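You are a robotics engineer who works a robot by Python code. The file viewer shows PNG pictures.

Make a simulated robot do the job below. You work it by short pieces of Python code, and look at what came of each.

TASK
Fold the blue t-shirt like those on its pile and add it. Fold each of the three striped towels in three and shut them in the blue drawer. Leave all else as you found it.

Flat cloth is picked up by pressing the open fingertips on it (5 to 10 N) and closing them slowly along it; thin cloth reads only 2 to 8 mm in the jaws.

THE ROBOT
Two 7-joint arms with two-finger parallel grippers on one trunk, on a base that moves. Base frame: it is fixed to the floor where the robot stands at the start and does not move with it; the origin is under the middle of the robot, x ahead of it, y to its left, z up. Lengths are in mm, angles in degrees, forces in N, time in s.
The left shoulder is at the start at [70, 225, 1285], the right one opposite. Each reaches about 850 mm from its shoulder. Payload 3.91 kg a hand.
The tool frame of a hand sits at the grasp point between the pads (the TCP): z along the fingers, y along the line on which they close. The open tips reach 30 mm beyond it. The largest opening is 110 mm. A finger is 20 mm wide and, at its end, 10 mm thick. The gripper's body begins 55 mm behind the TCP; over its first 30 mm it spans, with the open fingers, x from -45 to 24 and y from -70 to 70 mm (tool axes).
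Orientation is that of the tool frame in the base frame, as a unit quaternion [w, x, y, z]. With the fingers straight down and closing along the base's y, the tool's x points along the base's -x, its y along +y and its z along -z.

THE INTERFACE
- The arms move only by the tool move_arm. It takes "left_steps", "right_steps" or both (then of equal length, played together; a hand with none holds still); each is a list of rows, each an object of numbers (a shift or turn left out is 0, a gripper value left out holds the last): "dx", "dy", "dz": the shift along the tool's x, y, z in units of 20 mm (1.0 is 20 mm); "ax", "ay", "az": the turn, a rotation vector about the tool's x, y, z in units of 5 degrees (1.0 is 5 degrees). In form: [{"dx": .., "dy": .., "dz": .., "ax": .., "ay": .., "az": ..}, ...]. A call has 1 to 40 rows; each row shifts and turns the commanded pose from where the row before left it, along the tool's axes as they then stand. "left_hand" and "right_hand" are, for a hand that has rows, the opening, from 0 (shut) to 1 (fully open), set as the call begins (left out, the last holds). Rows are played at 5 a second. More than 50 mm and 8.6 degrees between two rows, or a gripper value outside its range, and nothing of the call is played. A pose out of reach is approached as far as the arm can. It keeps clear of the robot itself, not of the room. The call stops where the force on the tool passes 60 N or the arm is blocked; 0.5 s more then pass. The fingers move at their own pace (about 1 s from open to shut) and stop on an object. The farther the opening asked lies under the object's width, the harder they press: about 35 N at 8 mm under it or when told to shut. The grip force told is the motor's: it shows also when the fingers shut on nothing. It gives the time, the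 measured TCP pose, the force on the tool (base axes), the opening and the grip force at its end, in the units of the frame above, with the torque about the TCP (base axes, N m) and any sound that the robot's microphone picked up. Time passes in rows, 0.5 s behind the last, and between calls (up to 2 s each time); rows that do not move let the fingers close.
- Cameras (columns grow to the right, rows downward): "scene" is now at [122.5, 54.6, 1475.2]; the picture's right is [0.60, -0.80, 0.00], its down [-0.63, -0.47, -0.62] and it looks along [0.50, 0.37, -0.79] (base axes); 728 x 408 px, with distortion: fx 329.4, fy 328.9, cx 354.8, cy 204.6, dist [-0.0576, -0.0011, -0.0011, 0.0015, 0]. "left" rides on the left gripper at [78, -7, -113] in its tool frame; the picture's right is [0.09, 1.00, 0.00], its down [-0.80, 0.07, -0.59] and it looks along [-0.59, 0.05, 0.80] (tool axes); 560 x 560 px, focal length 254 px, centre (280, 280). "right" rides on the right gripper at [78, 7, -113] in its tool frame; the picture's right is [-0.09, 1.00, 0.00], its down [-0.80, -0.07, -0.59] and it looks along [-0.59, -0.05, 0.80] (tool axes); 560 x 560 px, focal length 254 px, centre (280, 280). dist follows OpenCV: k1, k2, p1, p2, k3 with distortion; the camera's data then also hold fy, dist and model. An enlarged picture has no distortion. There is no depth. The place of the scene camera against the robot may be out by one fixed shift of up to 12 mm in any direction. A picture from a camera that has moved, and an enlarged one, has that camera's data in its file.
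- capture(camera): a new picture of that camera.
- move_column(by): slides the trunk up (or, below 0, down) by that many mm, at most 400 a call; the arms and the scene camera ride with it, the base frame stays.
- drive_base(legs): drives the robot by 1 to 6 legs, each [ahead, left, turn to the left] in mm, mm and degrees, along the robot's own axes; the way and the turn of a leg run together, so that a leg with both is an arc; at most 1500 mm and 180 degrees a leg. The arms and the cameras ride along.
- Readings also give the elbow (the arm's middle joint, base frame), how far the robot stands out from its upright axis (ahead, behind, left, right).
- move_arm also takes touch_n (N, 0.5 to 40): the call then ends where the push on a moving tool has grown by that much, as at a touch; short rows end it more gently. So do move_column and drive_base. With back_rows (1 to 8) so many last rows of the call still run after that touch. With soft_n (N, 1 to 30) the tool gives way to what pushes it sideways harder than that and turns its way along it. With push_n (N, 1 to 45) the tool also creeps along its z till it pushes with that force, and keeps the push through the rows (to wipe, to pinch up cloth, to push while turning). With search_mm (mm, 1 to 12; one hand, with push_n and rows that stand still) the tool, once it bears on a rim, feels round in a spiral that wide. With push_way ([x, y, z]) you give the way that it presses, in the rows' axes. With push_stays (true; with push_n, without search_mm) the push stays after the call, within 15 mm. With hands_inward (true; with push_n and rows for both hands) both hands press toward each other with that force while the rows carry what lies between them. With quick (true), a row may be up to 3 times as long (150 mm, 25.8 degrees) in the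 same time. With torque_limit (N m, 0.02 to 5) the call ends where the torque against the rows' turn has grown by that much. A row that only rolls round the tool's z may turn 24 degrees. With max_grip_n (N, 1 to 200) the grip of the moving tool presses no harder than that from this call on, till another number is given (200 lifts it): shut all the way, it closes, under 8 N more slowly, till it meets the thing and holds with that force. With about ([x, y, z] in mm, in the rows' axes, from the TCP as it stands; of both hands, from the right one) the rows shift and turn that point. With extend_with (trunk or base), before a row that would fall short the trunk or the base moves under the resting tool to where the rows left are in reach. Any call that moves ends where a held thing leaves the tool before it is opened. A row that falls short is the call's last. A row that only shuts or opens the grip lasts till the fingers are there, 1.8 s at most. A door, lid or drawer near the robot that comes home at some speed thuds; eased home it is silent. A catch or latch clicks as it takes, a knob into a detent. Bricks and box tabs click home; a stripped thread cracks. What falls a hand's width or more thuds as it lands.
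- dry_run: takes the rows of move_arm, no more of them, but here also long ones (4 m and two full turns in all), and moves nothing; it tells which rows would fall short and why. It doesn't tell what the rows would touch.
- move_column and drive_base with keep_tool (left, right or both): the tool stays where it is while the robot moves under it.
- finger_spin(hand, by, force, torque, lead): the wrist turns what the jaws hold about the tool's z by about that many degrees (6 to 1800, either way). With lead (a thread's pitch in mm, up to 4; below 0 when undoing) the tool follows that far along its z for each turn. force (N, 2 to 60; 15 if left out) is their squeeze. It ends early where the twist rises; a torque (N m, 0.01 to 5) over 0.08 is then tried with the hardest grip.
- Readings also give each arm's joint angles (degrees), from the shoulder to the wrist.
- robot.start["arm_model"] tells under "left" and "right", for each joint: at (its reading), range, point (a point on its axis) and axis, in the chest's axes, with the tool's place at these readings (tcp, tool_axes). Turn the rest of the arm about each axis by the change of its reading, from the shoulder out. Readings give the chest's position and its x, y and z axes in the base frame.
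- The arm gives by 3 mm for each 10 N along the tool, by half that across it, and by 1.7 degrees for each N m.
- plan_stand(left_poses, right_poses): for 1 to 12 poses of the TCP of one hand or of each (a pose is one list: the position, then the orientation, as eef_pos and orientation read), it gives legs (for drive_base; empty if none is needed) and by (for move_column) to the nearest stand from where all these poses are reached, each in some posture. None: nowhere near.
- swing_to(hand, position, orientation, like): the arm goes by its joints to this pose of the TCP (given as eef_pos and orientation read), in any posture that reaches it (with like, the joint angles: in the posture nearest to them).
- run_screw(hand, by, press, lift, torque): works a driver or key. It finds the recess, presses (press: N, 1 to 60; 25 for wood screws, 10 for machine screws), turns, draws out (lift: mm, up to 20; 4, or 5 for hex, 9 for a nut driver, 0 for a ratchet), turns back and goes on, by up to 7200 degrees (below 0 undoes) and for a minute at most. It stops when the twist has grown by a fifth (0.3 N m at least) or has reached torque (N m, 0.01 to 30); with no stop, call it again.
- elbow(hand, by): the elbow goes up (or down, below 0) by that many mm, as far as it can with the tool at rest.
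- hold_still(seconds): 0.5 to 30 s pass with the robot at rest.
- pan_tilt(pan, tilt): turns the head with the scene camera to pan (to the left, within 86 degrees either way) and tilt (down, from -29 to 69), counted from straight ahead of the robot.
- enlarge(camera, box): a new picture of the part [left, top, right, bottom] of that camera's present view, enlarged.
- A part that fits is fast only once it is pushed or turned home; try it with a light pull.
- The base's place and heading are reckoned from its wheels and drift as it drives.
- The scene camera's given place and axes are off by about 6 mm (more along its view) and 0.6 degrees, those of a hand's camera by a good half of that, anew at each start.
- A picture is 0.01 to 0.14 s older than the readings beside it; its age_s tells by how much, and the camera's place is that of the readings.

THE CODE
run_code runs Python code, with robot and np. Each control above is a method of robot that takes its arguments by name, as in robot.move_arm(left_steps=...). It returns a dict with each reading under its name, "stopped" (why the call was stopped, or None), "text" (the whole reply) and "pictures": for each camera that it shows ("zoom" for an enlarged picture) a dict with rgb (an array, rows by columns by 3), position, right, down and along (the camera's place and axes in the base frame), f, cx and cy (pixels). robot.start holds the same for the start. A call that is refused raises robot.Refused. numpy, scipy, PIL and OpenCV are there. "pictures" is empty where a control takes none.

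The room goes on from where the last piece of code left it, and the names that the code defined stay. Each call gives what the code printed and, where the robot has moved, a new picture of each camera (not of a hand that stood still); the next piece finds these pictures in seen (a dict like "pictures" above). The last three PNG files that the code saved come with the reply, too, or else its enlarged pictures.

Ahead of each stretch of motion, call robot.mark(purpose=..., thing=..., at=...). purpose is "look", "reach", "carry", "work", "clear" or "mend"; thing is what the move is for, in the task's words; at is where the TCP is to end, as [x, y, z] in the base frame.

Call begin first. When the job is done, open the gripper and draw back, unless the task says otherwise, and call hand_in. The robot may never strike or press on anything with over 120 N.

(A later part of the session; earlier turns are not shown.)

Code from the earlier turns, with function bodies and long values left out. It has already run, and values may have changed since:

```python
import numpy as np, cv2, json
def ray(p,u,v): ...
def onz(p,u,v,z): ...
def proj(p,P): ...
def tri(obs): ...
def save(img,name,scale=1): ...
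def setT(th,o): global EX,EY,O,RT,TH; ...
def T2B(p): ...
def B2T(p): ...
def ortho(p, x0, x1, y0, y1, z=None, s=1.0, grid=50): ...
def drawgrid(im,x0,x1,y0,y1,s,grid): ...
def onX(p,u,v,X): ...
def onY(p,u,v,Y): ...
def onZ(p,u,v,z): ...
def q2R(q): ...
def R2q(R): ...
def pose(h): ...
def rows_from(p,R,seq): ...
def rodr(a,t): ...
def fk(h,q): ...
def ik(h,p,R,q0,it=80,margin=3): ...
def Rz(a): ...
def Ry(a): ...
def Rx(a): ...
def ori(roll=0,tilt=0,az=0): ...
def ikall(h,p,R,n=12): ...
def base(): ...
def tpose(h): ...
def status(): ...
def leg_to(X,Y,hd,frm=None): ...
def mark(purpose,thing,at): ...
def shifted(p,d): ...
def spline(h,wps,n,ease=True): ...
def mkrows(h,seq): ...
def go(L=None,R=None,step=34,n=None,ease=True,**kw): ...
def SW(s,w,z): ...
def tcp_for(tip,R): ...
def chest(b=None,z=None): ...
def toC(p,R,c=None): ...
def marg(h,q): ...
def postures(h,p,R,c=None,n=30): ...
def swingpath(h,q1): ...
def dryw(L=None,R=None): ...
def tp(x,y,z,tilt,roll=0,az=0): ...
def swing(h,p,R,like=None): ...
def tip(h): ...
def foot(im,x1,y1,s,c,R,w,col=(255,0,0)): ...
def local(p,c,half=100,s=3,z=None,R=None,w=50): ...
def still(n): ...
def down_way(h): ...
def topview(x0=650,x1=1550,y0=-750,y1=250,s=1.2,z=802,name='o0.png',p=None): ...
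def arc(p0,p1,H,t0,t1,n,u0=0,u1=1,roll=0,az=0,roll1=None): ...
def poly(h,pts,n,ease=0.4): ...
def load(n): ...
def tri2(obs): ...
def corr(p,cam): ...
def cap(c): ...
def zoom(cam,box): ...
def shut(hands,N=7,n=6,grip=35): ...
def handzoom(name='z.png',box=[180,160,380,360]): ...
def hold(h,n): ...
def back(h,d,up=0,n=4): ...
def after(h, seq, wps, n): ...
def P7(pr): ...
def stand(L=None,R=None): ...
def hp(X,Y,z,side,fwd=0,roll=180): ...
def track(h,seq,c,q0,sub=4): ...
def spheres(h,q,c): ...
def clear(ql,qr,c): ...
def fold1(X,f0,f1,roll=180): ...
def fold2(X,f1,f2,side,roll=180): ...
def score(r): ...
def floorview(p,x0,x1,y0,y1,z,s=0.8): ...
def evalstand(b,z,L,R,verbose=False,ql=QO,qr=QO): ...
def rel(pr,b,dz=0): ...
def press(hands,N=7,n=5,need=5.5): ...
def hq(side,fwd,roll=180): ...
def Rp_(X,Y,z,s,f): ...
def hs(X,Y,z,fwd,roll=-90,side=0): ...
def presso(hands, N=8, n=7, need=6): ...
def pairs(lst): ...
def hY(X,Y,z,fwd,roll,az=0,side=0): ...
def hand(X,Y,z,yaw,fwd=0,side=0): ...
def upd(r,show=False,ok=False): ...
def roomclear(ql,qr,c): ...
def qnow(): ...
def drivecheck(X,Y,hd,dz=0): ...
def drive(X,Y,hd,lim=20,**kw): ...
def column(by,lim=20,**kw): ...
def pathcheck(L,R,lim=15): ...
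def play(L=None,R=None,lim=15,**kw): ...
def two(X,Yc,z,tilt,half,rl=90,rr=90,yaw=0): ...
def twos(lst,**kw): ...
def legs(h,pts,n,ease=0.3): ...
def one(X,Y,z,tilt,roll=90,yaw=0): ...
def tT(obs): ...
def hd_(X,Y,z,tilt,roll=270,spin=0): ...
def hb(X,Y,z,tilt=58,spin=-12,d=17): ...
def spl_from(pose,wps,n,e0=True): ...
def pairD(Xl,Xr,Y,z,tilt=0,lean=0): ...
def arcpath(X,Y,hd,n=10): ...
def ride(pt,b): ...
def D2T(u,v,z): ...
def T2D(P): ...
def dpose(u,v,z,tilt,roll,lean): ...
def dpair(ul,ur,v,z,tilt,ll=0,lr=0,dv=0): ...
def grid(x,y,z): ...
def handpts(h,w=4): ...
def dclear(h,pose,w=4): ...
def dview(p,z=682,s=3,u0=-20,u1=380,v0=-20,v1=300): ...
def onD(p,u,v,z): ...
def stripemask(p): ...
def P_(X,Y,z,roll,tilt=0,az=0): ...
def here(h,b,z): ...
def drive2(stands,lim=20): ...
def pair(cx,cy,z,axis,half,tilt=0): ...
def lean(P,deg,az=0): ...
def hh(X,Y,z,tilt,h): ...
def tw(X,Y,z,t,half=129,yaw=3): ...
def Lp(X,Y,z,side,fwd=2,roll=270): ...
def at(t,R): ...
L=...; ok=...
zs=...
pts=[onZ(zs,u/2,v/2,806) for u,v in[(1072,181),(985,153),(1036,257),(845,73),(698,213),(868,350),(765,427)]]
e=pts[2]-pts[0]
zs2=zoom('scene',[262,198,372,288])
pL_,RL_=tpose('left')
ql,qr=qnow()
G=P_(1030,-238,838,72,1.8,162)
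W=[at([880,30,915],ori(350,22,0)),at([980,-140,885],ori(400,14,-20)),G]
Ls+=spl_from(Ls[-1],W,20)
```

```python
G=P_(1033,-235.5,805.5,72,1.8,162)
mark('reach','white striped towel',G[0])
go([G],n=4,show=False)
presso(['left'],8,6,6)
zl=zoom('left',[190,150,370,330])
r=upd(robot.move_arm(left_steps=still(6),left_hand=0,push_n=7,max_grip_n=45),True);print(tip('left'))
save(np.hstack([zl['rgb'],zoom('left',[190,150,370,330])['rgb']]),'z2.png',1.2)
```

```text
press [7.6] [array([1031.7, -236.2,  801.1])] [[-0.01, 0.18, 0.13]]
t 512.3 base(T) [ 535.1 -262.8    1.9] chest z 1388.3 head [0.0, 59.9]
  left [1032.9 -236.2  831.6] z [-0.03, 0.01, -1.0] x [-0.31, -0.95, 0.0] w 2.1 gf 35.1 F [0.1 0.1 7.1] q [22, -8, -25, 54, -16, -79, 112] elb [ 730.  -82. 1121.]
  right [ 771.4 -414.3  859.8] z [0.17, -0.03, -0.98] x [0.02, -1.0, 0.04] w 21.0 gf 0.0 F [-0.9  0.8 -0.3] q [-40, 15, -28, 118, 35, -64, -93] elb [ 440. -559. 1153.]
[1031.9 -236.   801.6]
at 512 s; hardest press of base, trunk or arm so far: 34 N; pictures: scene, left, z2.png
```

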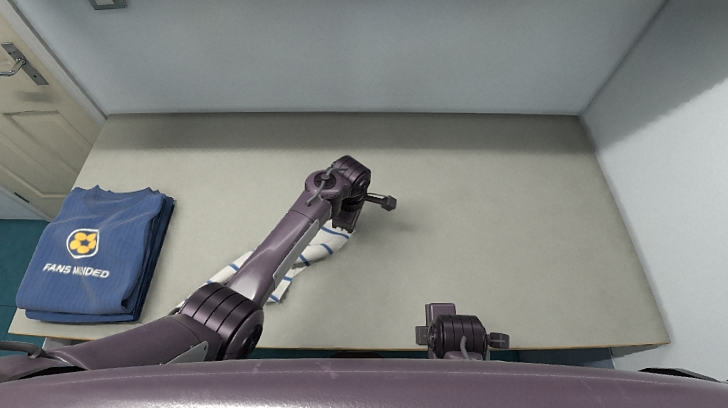

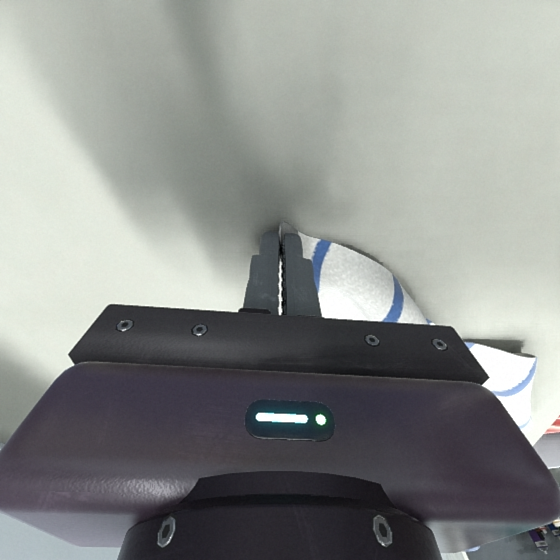

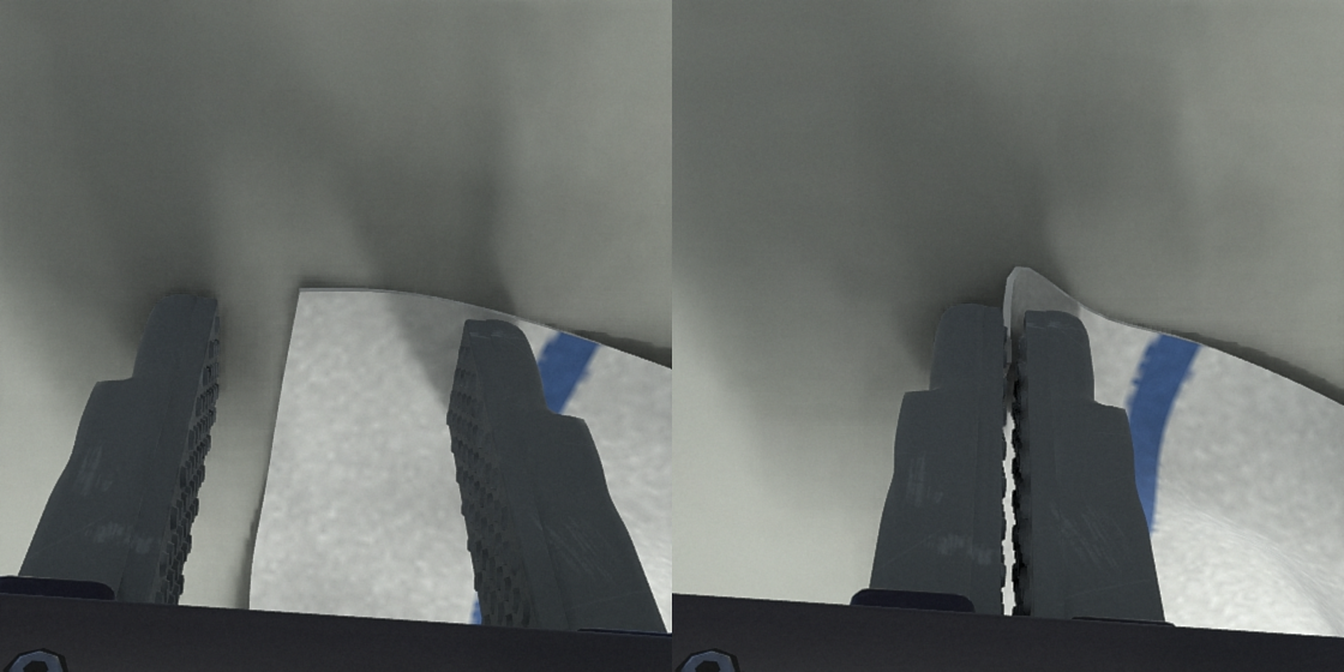

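```python
ql,qr=qnow()
W=[at([1030,-218,855],ori(412,5,0)),at([1045,-140,925],ori(345,18,0)),at([1070,-75,925],ori(290,22,0)),at([1085,-35,900],ori(250,22,0))]
Ls=spline('left',W,26)
print(evalstand(base(),1388,W,[tpose('right')]*4,True,ql,qr))
if dryw(Ls):
    mark('work','white striped towel',W[-1][0])
    play(Ls)
    zs=zoom('scene',[230,170,400,300]);save(zs['rgb'],'z.png',2)
```

```text
[ 16.  -2. -25.  72. -27. -83. 102.] 0 [-39.  16. -28. 118.  33. -66. -89.] 0 [134.   7. 342. 310. 247.]
[ 16.  12. -21.  91. -61. -77.  66.] 0 [-38.  21. -30. 118.  29. -67. -81.] 0 [217.  20. 321. 348. 217.]
[ 26.  31. -36.  90. -62. -58.  24.] 0 [-36.  24. -31. 118.  25. -68. -75.] 0 [272.  22. 306. 302. 216.]
[ 35.  40. -51.  84. -54. -45. -14.] 0 [-35.  26. -32. 118.  22. -68. -70.] 0 [334.  23. 295. 294. 233.]
[0, 0, 21, 26, 134, 7, 295, 294, 216]
DRY: every row is in reach
Traceback (most recent call last):
  File "code194", line 7, in <module>
    play(Ls)
    ~~~~^^^^
  File "code89", line 10, in play
    pathcheck(L,R,lim);return _play(L,R,**kw)
                              ~~~~~^^^^^^^^^^
  File "code13", line 30, in play
    return upd(robot.move_arm(**a,**kw),show)
               ~~~~~~~~~~~~~~^^^^^^^^^^
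Refused: row 13 steps farther than a row can; nothing moved
at 512 s; hardest press of base, trunk or arm so far: 34 N; pictures: scene
```

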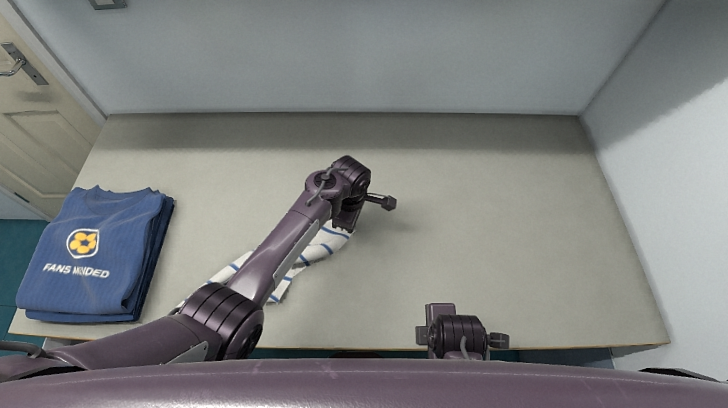

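```python
Ls=spline('left',W,29)
mark('work','white striped towel',W[-1][0])
play(Ls)
zs=zoom('scene',[230,170,400,300]);save(zs['rgb'],'z.png',2)
```

```text
t 519.1 base(T) [ 535.1 -262.8    1.9] chest z 1388.1 head [0.0, 59.9]
  left [1072.4  -35.6  926. ] z [0.38, 0.0, -0.93] x [0.31, 0.94, 0.13] w 1.8 gf 35.7 F [2.7 2.1 1. ] q [34, 41, -51, 87, -53, -45, -13] elb [ 736.  151. 1198.]
  right [ 771.6 -413.2  859.8] z [0.17, -0.03, -0.98] x [0.02, -1.0, 0.04] w 21.0 gf 0.1 F [-1.1  0.8 -0.3] q [-40, 15, -28, 118, 35, -64, -93] elb [ 440. -559. 1153.]
at 519 s; hardest press of base, trunk or arm so far: 34 N; pictures: scene, left, z.png
```

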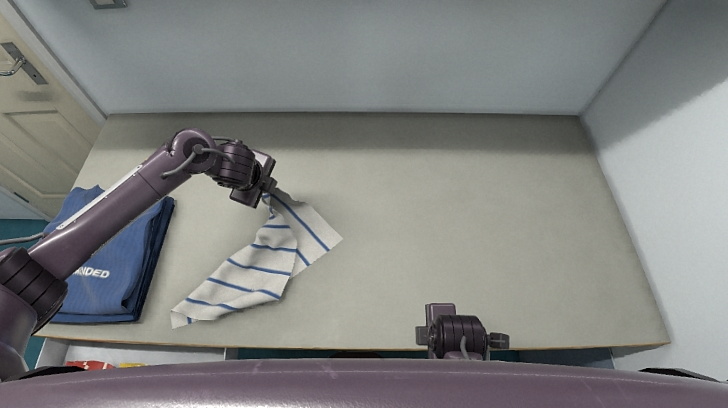

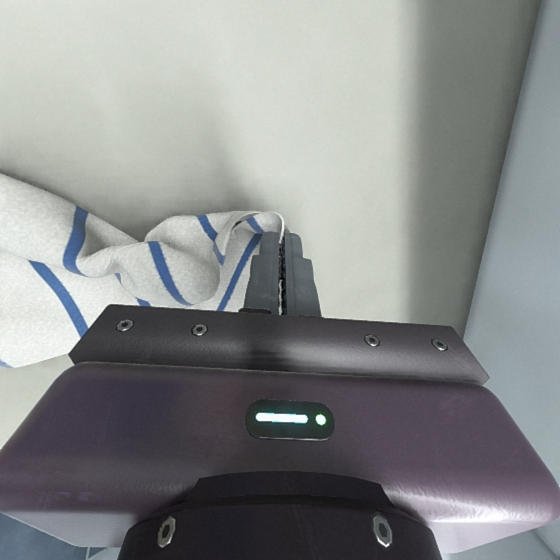

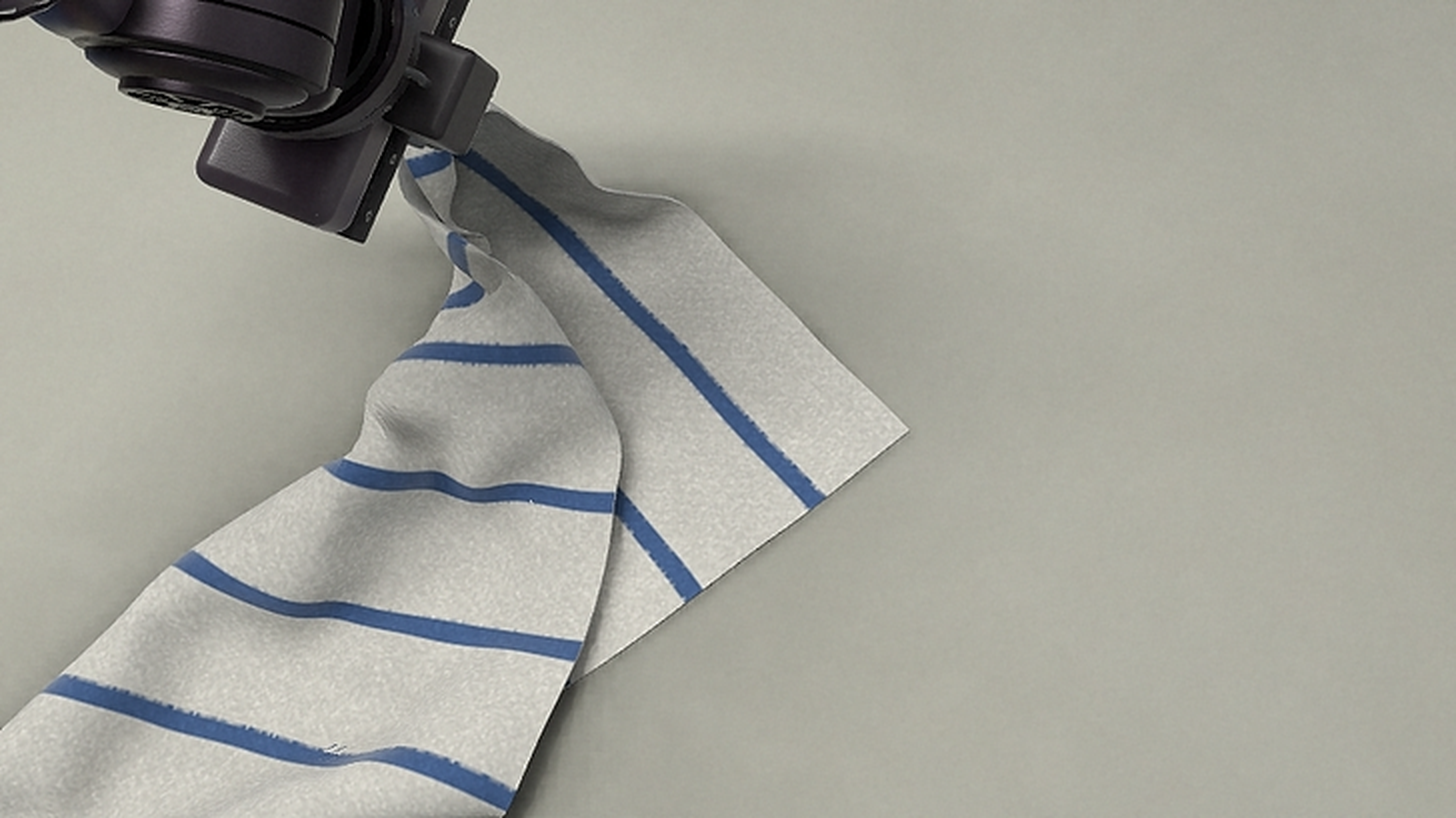

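```python
pts=[onZ(zs,u/2,v/2,802) for u,v in[(908,431),(760,276),(692,597)]];print(np.round(pts,1))
e=pts[1]-pts[0];e/=np.linalg.norm(e);az=np.degrees(np.arctan2(e[1],e[0]));print(az)
nrm=np.array([e[1],-e[0],0]);c4=pts[0]+15*e-8*nrm
G=P_(c4[0],c4[1],838,az,1.8,az+90);print(c4,G[1].round(2))
ql,qr=qnow();W=[at([900,-320,870],ori(70,8,0)),G]
print(evalstand(base(),1388,[tpose('left')]*2,W,True,ql,qr))
mark('reach','white striped towel',G[0])
go(None,W,n=11,rg=0.365)
pr=cap('right');save(local(pr,c4,half=70,s=5,z=802,R=G[1],w=40),'o0.png')
```

```text
[[ 997.5 -222.1  802. ]
 [1067.4 -155.8  802. ]
 [ 924.5 -141.   802. ]]
43.48105453694071
[1002.9 -206.   802. ] [[-0.7 -0.7 -0. ]
 [-0.7  0.7  0. ]
 [ 0.   0.  -1. ]]
[ 34.  40. -51.  85. -53. -45. -14.] 0 [ -5.   7. -44. 102.  59. -85. -82.] 0 [213.   6. 397. 295. 235.]
[ 35.  40. -52.  85. -53. -45. -13.] 0 [ 18. -20. -28.  57.  40. -81. -48.] 0 [ 63. -27. 422. 295. 235.]
[0, 0, 31, 3, 63, -27, 397, 295, 235]
t 524.5 base(T) [ 535.1 -262.8    1.9] chest z 1388.4 head [0.0, 59.9]
  left [1072.6  -34.8  925.7] z [0.38, 0.0, -0.93] x [0.31, 0.94, 0.13] w 1.8 gf 34.8 F [1.4 1.2 1.7] q [33, 41, -51, 87, -53, -46, -12] elb [ 734.  152. 1199.]
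  right [1003.  -206.2  867.7] z [-0.02, 0.02, -1.0] x [-0.72, -0.69, -0.0] w 40.0 gf 0.0 F [-3.1  0.5  0.2] q [24, -8, -30, 58, -46, -80, 34] elb [ 748. -431. 1126.]
at 524 s; hardest press of base, trunk or arm so far: 34 N; pictures: scene, right, o0.png
```

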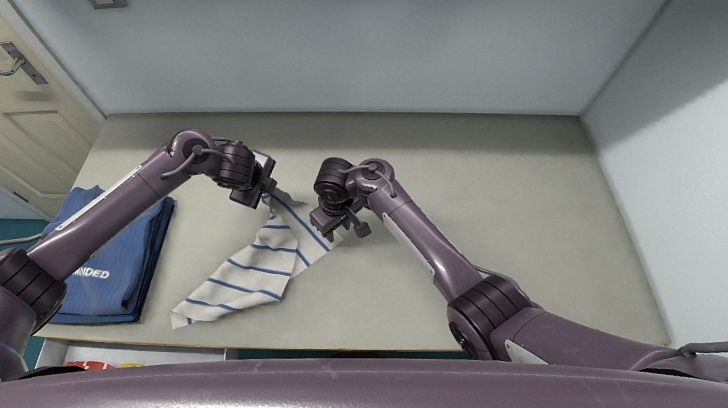

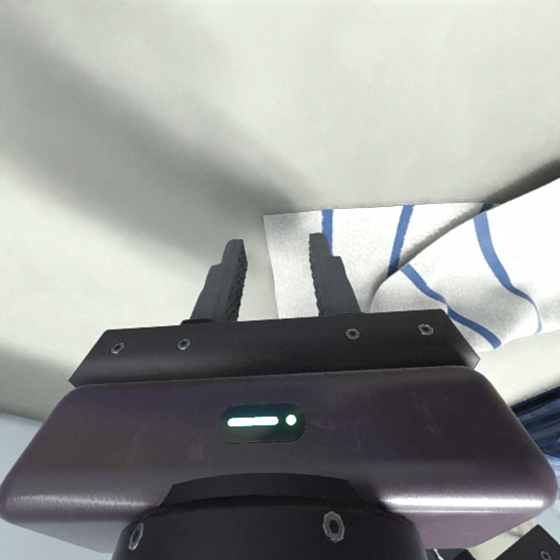

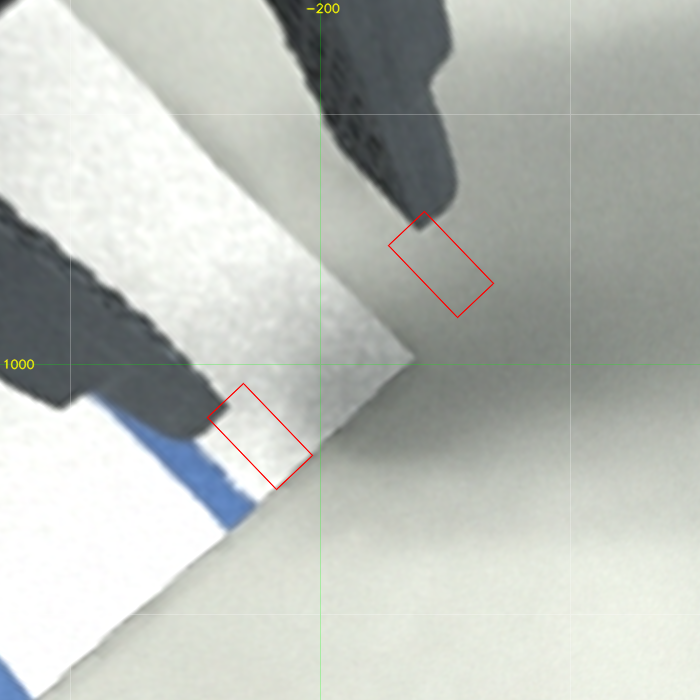

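```python
G=P_(1006.3,-202.3,805.5,az,1.8,az+90)
mark('reach','white striped towel',G[0])
go(None,[G],n=4,show=False)
presso(['right'],8,6,6)
r=upd(robot.move_arm(right_steps=still(6),right_hand=0,push_n=7,max_grip_n=45),True);print(tip('right'))
handzoom('z2.png',[190,150,370,330])
```

```text
press [9.5] [array([1006.8, -203.3,  800.9])] [[-0.28, -0.22, 0.18]]
t 529.2 base(T) [ 535.1 -262.8    1.9] chest z 1388.4 head [0.0, 59.9]
  left [1072.4  -35.   926.2] z [0.38, 0.0, -0.92] x [0.31, 0.94, 0.13] w 1.8 gf 35.1 F [1.5 2.1 0.8] q [33, 41, -51, 87, -53, -46, -12] elb [ 735.  151. 1199.]
  right [1008.4 -201.6  835.2] z [-0.02, 0.02, -1.0] x [-0.73, -0.69, -0.0] w 2.2 gf 34.7 F [-2.9  2.7  6.5] q [28, -8, -35, 48, -39, -72, 31] elb [ 764. -429. 1135.]
[1007.8 -200.8  805.2]
at 529 s; hardest press of base, trunk or arm so far: 34 N; pictures: scene, right, z2.png
```

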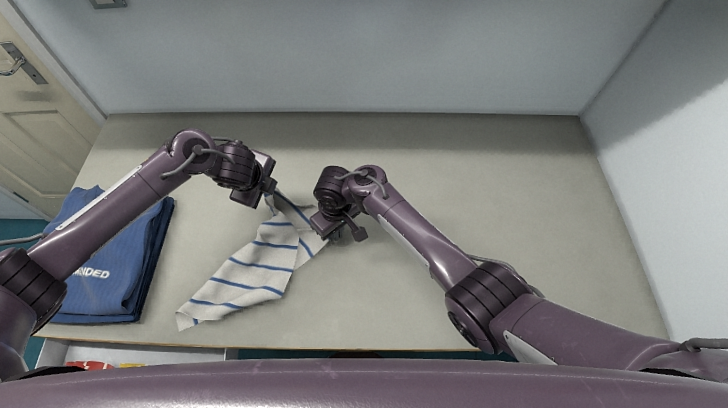

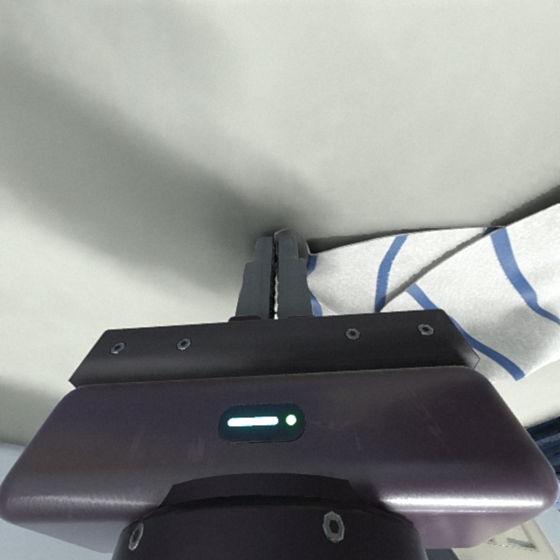

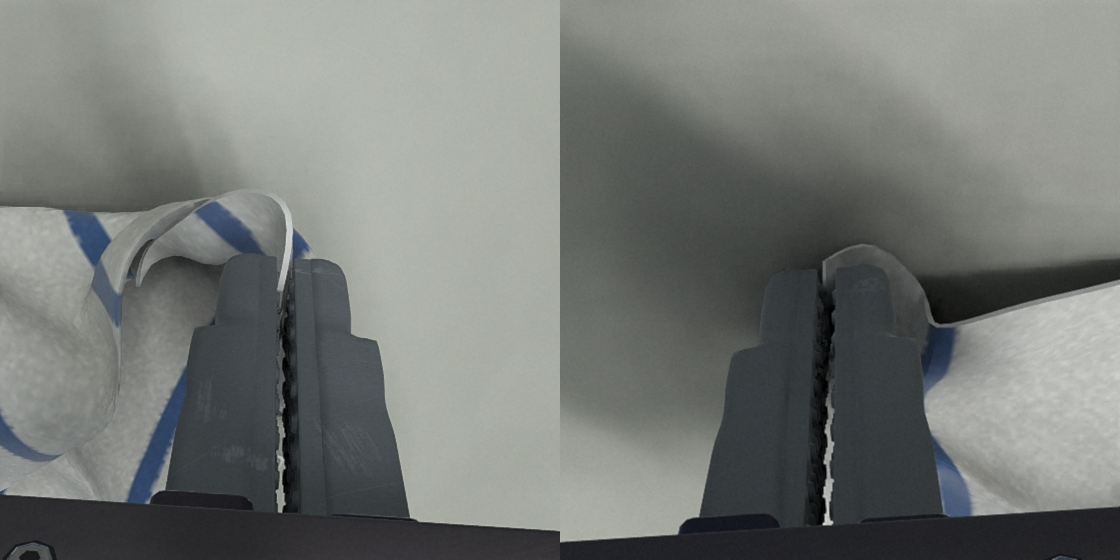

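```python
X0=1100;Yc=-255;YA=1.5
S2=[pair(1045,-165,930,72,112,20),pair(1050,-225,1090,88,124,42),pair(X0,Yc,1240,90+YA,126,63)]
Lw=[x[0] for x in S2];Rw=[P_(1012,-215,850,50,6,0)]+[x[1] for x in S2];Lw=[at([1084,-42,908],ori(252,22,0))]+Lw
ql,qr=qnow();print(evalstand(base(),1388,Lw,Rw,True,ql,qr))
Ls,Rs=spline('left',Lw,19),spline('right',Rw,19)
print(np.round([np.linalg.norm((l[0]+30*l[1][:,2])-(r[0]+30*r[1][:,2])) for l,r in zip(Ls,Rs)]))
if dryw(Ls,Rs):
    mark('work','white striped towel',Lw[-1][0])
    play(Ls,Rs)
    ps=cap('scene');save(ps['rgb'],'s.png',2)
```

```text
[ 35.  39. -50.  86. -56. -46. -10.] 0 [ 25.  -3. -38.  64. -46. -77.  34.] 0 [ 68.  26. 422. 294. 226.]
[ 37.  39. -47.  86. -64. -39.  -5.] 0 [ 20.   6. -38.  89. -59. -90.  25.] 0 [124.  47. 409. 292. 200.]
[ 36.  44. -42. 120. -73. -61.  33.] 0 [ 14.  18. -26. 121. -59. -89.   2.] 0 [148.  73. 340. 363. 162.]
[ 80.  43. -74. 124. -81. -62.  67.] 0 [ 27.  30. -24. 129. -49. -80.  -4.] 0 [152. 130. 282. 329.  68.]
[0, 0, 3, 15, 68, 26, 282, 292, 68]
[199. 193. 189. 190. 195. 201. 208. 214. 220. 227. 234. 240. 243. 246.
 248. 250. 251. 252. 252.]
DRY: every row is in reach
path clearance (wall, back, shelf) [282.2 291.8  68. ]
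t 534.2 base(T) [ 535.1 -262.8    1.9] chest z 1388.6 head [0.0, 59.9]
  left [1070.5 -129.7 1253.5] z [0.89, 0.02, -0.46] x [-0.03, 1.0, -0.0] w 1.8 gf 35.2 F [ 2.2 -0.5  0.2] q [82, 43, -76, 125, -86, -62, 73] elb [ 826.  158. 1361.]
  right [1074.4 -384.9 1250.4] z [0.89, 0.02, -0.46] x [0.02, -1.0, -0.0] w 2.1 gf 34.5 F [-1.5  0.1 -3.4] q [28, 28, -22, 129, -65, -81, 9] elb [ 758. -620. 1161.]
at 535 s; hardest press of base, trunk or arm so far: 34 N; pictures: scene, right, left, s.png
```

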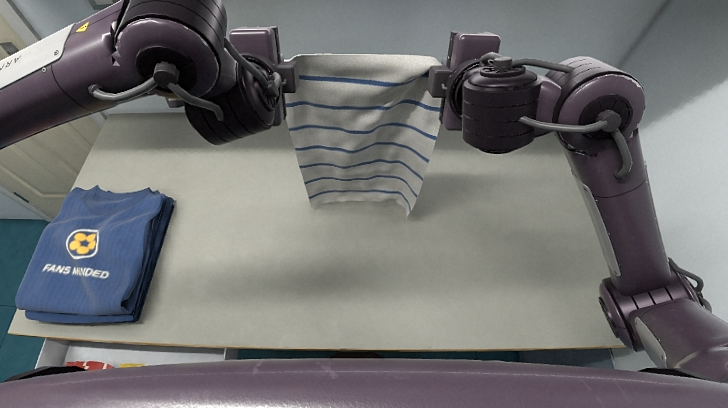

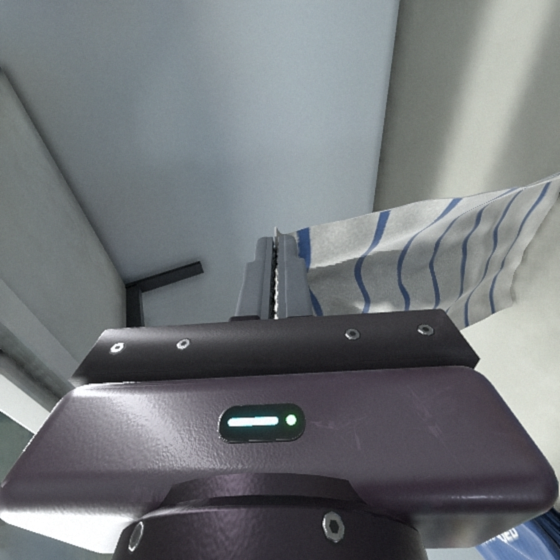

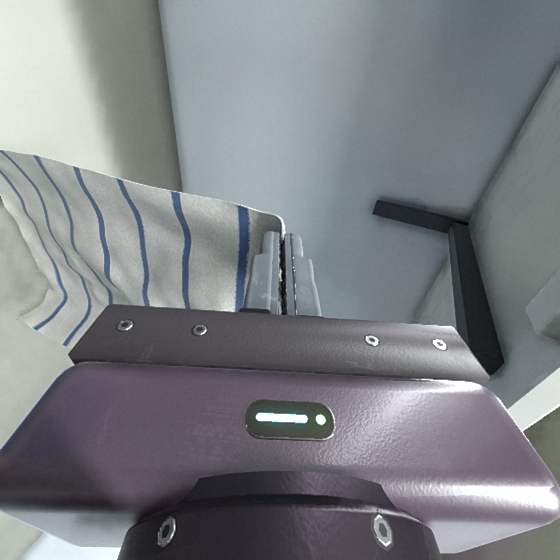

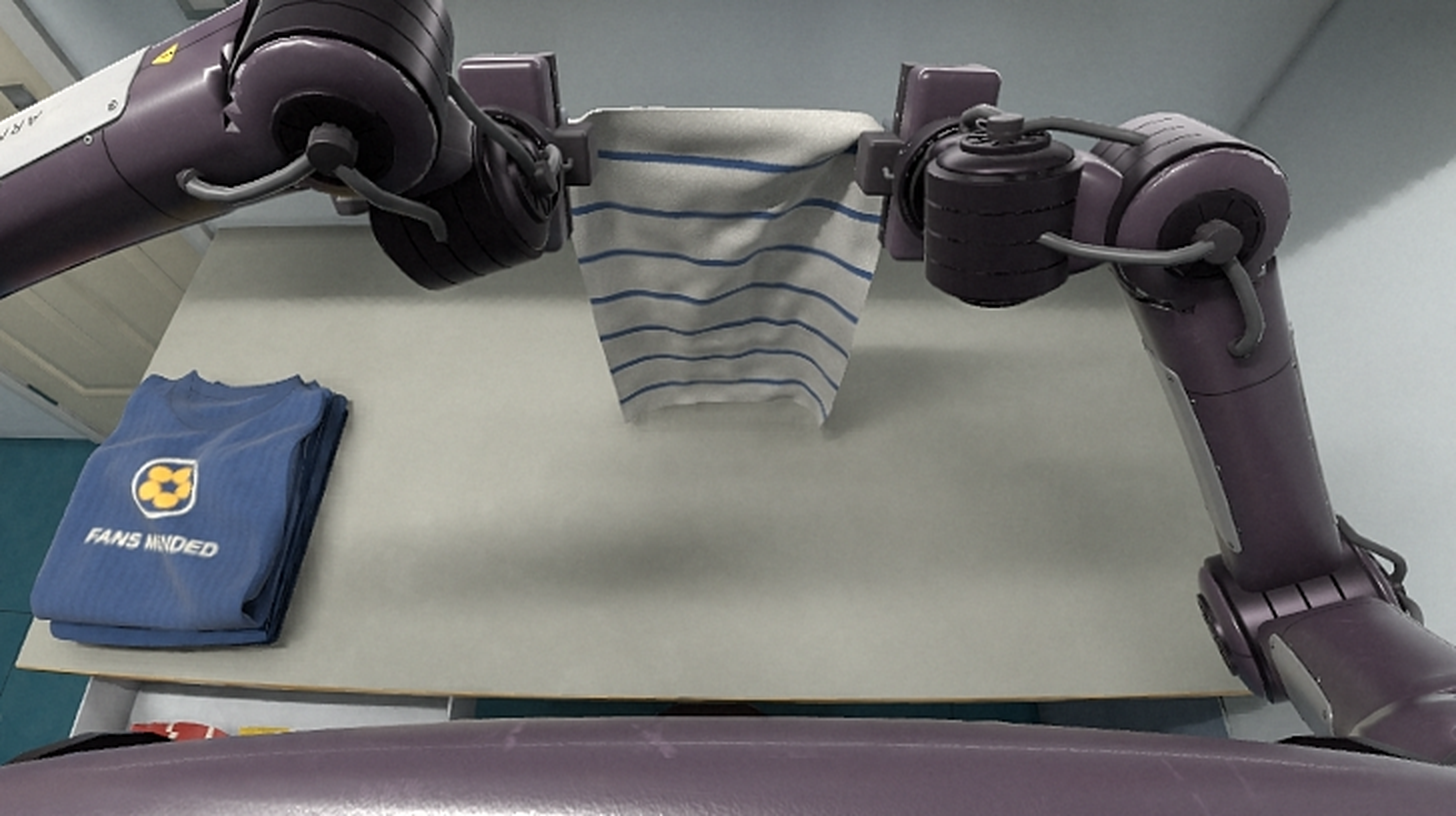

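```python
a,b=pair(X0,Yc,1238,90+YA,132,63)
mark('work','white striped towel',a[0])
go([a],[b],n=3)
zs=zoom('scene',[280,130,450,226]);save(zs['rgb'],'z.png',2)
zl=zoom('left',[0,130,200,350]);zr=zoom('right',[380,150,560,350]);save(np.hstack([zl['rgb'],zr['rgb']]),'z1.png',1.2)
```

```text
path clearance (wall, back, shelf) [277.6 328.7  68.7]
t 537.5 base(T) [ 535.1 -262.8    1.9] chest z 1388.9 head [0.0, 59.9]
  left [1069.6 -125.3 1251.6] z [0.89, 0.02, -0.45] x [-0.02, 1.0, -0.0] w 1.8 gf 34.9 F [ 2.  -4.5  2.1] q [88, 45, -82, 127, -79, -60, 72] elb [ 819.  167. 1382.]
  right [1077.  -386.8 1251.5] z [0.89, 0.03, -0.45] x [0.03, -1.0, -0.0] w 2.1 gf 34.8 F [-1.4  4.8 -3.1] q [29, 31, -23, 129, -64, -78, 10] elb [ 761. -633. 1171.]
at 538 s; hardest press of base, trunk or arm so far: 34 N; pictures: scene, left, z.png, z1.png
```

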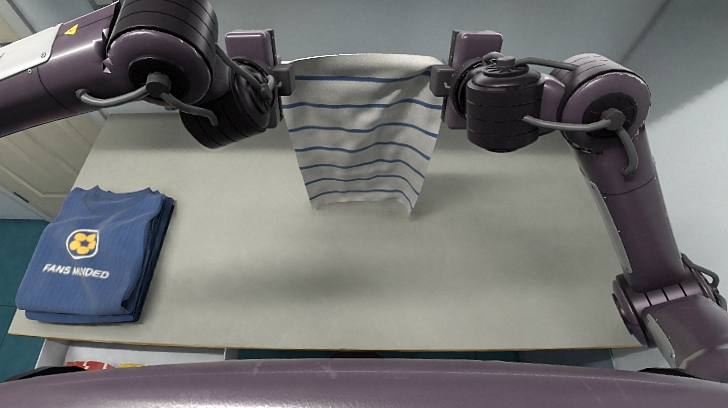

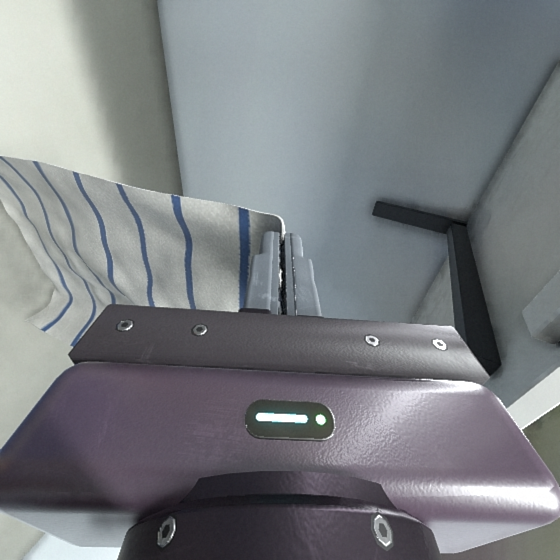

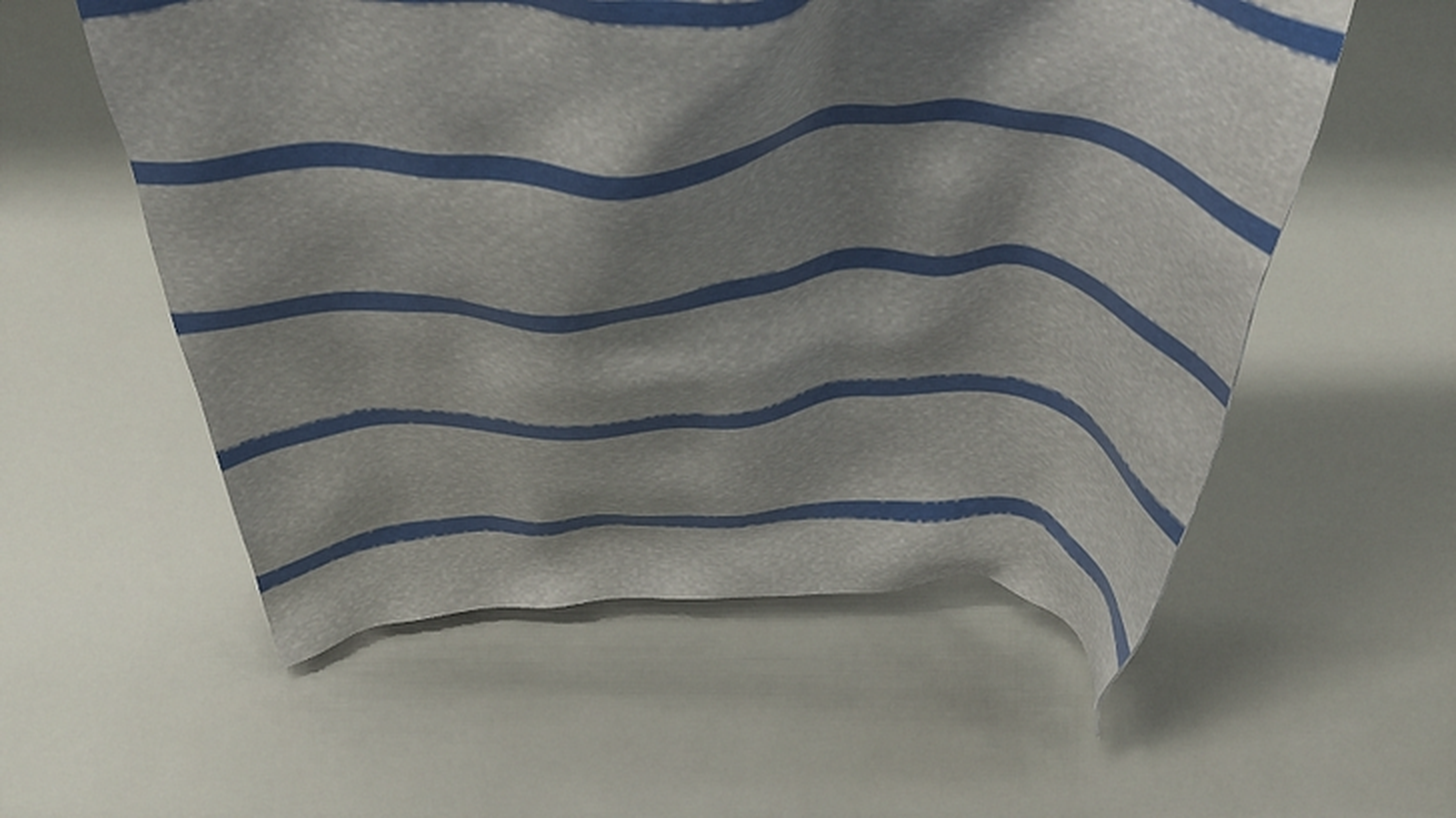

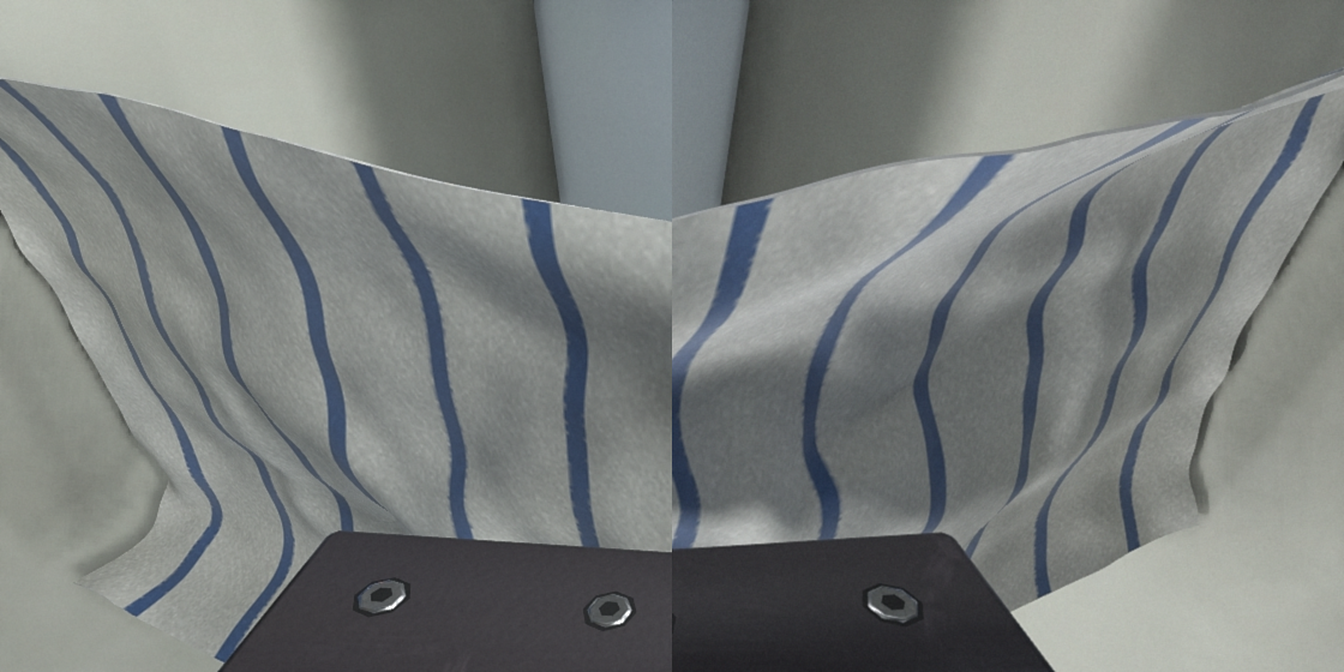

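```python
print('R corner',tT([(zs,1096/2,712/2),(zl,82/1.2,575/1.2)]))
print('R stripe end',tT([(zs,1125/2,662/2),(zl,130/1.2,610/1.2)]))
print('L corner',tT([(zs,289/2,667/2),(zr,(1203-672)/1.2,527/1.2)]))
print('bend',tT([(zs,980/2,574/2),(zl,166/1.2,485/1.2)]))
print([onX(zs,u/2,v/2,1110).round() for u,v in[(600,600),(900,590)]])
```

```text
R corner (array([1065.4, -386.7,  814.3]), [5.1, 5.1])
R stripe end (array([1064.2, -391.1,  851.9]), [2.7, 2.7])
L corner (array([1079.6, -139.6,  816.8]), [1.8, 1.8])
bend (array([1113.6, -353.6,  818.3]), [2.8, 2.8])
[array([1110., -236.,  808.]), array([1110., -330.,  818.])]
at 538 s; hardest press of base, trunk or arm so far: 34 N; pictures: none, as the robot has not moved
```

```python
W=[pair(x,Yc+(x-X0)*0.026,z,90+YA,129.5,t) for x,z,t in[(1085,1224,62),(1045,1200,58),(1000,1163,53),(900,1066,40),(797,956,22),(779,921,14)]]
mark('work','white striped towel',W[-1][0][0])
go([x[0] for x in W],[x[1] for x in W],n=20)
zs=zoom('scene',[260,185,470,350]);topview(720,1140,-470,-50,s=2.4,z=803,p=zs)
handzoom('z.png',[60,60,500,500])
```

```text
DRY: left hand would fall short: row 14, 15 (row 14: the arm would meet the robot's body; short by 8.0 mm and 1.0 degrees; another posture of the arm reaches the last pose; with extend_with the robot looks for a place from which the rows are in reach)
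right hand would fall short: row 10 (row 10: joint 4, 5 at its end (1 is at the shoulder); short by 9.0 mm and 1.0 degrees; another posture of the arm reaches the last pose; with extend_with the robot looks for a place from which the rows are in reach)
Traceback (most recent call last):
  File "code201", line 3, in <module>
    go([x[0] for x in W],[x[1] for x in W],n=20)
    ~~^^^^^^^^^^^^^^^^^^^^^^^^^^^^^^^^^^^^^^^^^^
  File "code13", line 35, in go
    return play(spline('left',L,n,ease) if L is not None else None,spline('right',R,n,ease) if R is not None else None,**kw)
  File "code89", line 10, in play
    pathcheck(L,R,lim);return _play(L,R,**kw)
                              ~~~~~^^^^^^^^^^
  File "code13", line 26, in play
    if not dry: raise RuntimeError('not in reach')
                ^^^^^^^^^^^^^^^^^^^^^^^^^^^^^^^^^^
RuntimeError: not in reach
at 538 s; hardest press of base, trunk or arm so far: 34 N; pictures: scene
```

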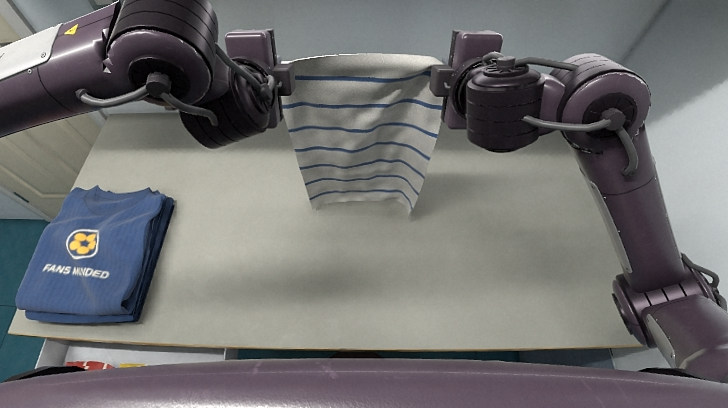

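```python
for dt,dx,dy in[(-4,4,0),(-7,6,0),(-4,8,-6),(-9,10,-6),(3,10,0)]:
    W=[pair(x+dx*k,Yc+dy*k+(x-X0)*0.026,z,90+YA,129.5,t+dt*k2) for x,z,t,k,k2 in[(1085,1224,62,0,0),(1045,1200,58,0,0.3),(1000,1163,53,0.5,0.7),(900,1064,40,1,1),(797,954,22,1,1),(779,921,14,1,0.7)]]
    ok=dryw(spline('left',[x[0] for x in W],20),spline('right',[x[1] for x in W],20))
    if ok:break
if ok:
    print(dt,dx,dy)
    mark('work','white striped towel',W[-1][0][0])
    go([x[0] for x in W],[x[1] for x in W],n=20)
    zs=zoom('scene',[260,185,470,350]);topview(720,1140,-470,-50,s=2.4,z=803,p=zs)
    handzoom('z.png',[60,60,500,500])
```

```text
DRY: every row is in reach
-4 4 0
t 542.9 base(T) [ 535.1 -262.8    1.9] chest z 1388.1 head [0.0, 59.9]
  left [ 772.2 -133.1  951.5] z [0.2, 0.01, -0.98] x [-0.04, 1.0, 0.0] w 1.8 gf 34.8 F [ 2.1 -0.3  2.6] q [79, 29, -128, 131, -63, -46, 98] elb [ 859.  101. 1325.]
  right [ 779.  -392.9  953.2] z [0.19, -0.0, -0.98] x [0.02, -1.0, 0.01] w 2.1 gf 34.6 F [-1.6  3.4  1. ] q [-28, 26, -19, 132, -66, -83, 8] elb [ 507. -617. 1138.]
at 543 s; hardest press of base, trunk or arm so far: 34 N; pictures: scene, right, left, o0.png, z.png
```

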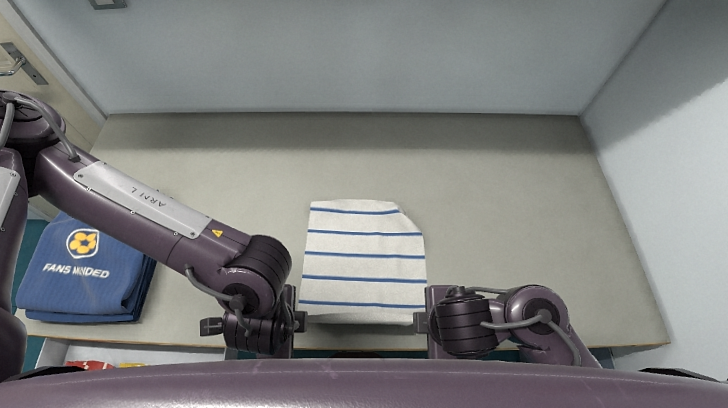

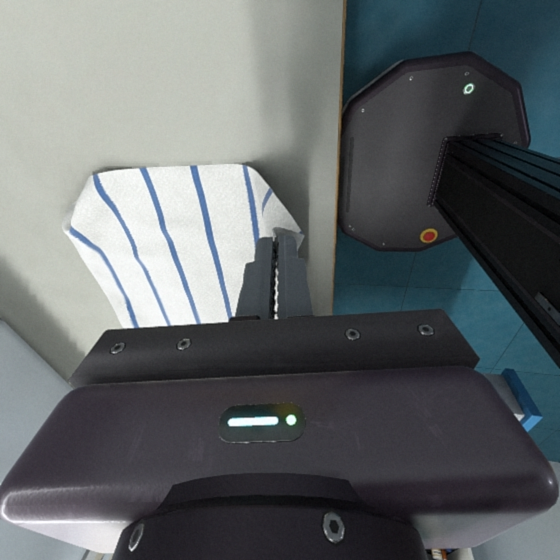

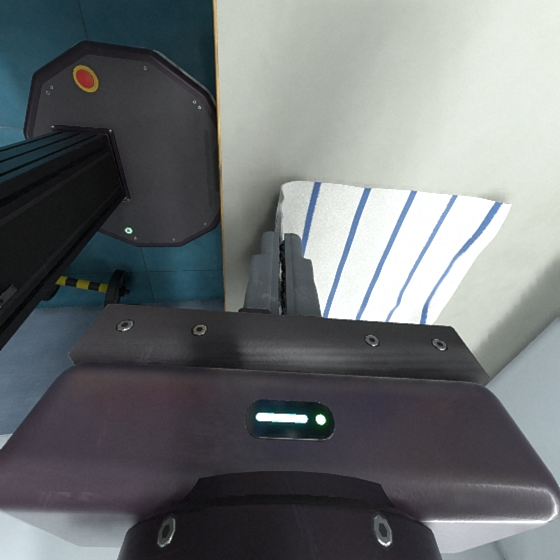

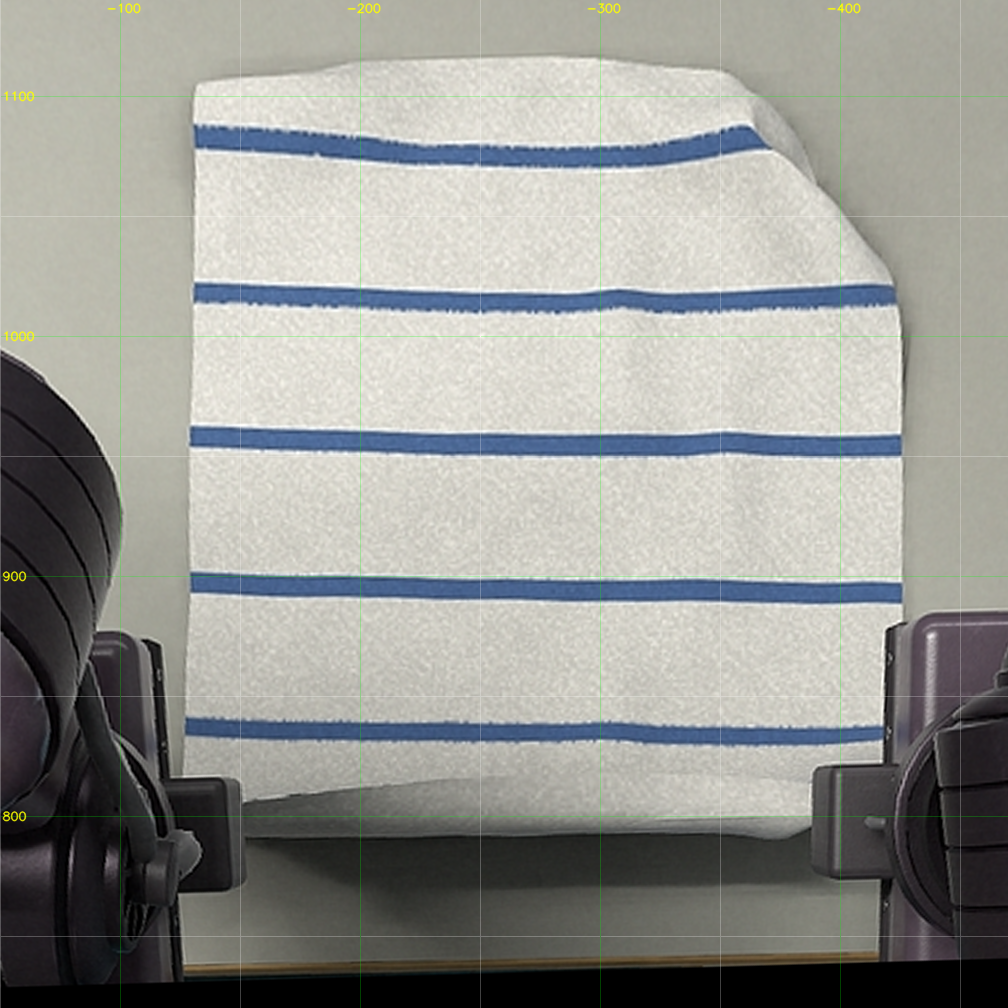

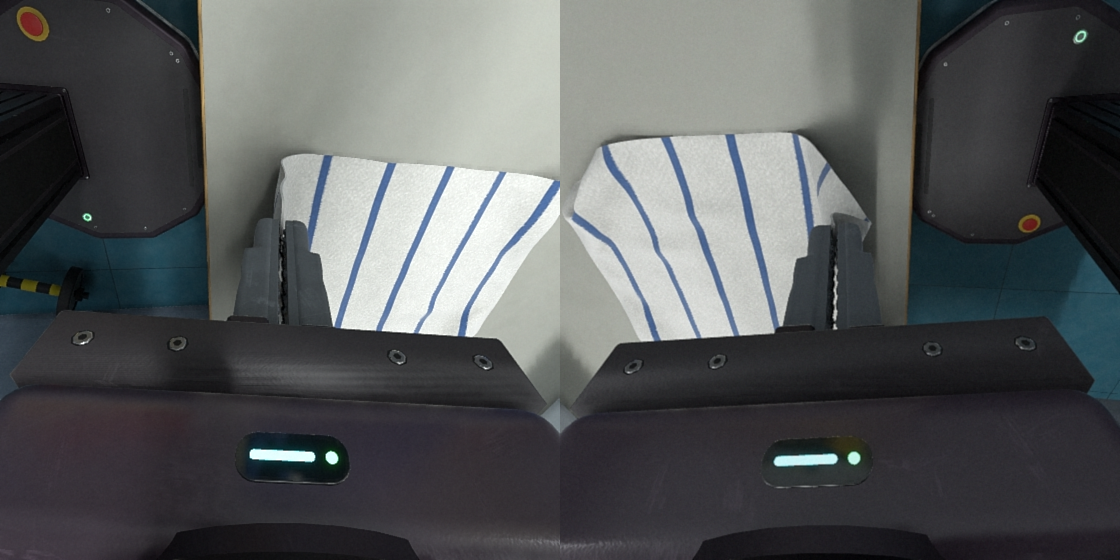

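```python
W=[pair(830,-269,897,90.5,129,0),pair(885,-274,856,89.7,129,-16),pair(925,-276,817,89.5,129,-30)]
mark('work','white striped towel',W[-1][0][0])
go([x[0] for x in W],[x[1] for x in W],n=12)
zs=zoom('scene',[260,185,470,350]);topview(740,1140,-470,-50,s=2.4,z=803,p=zs)
handzoom('z.png',[100,100,460,460])
```

```text
t 547.8 base(T) [ 535.1 -262.8    1.9] chest z 1388.8 head [0.0, 59.9]
  left [ 942.8 -146.8  842. ] z [-0.5, 0.01, -0.87] x [0.02, 1.0, 0.0] w 1.8 gf 35.3 F [ 0.4 -1.5  3.6] q [69, 1, -130, 44, -68, 33, 45] elb [ 875.  -42. 1267.]
  right [ 940.6 -405.1  840.9] z [-0.5, 0.01, -0.87] x [-0.01, -1.0, -0.0] w 2.1 gf 34.8 F [-2.8  3.3  0.4] q [11, -7, 0, 67, -13, -108, -72] elb [ 687. -450. 1100.]
at 548 s; hardest press of base, trunk or arm so far: 34 N; pictures: scene, right, left, o0.png, z.png
```

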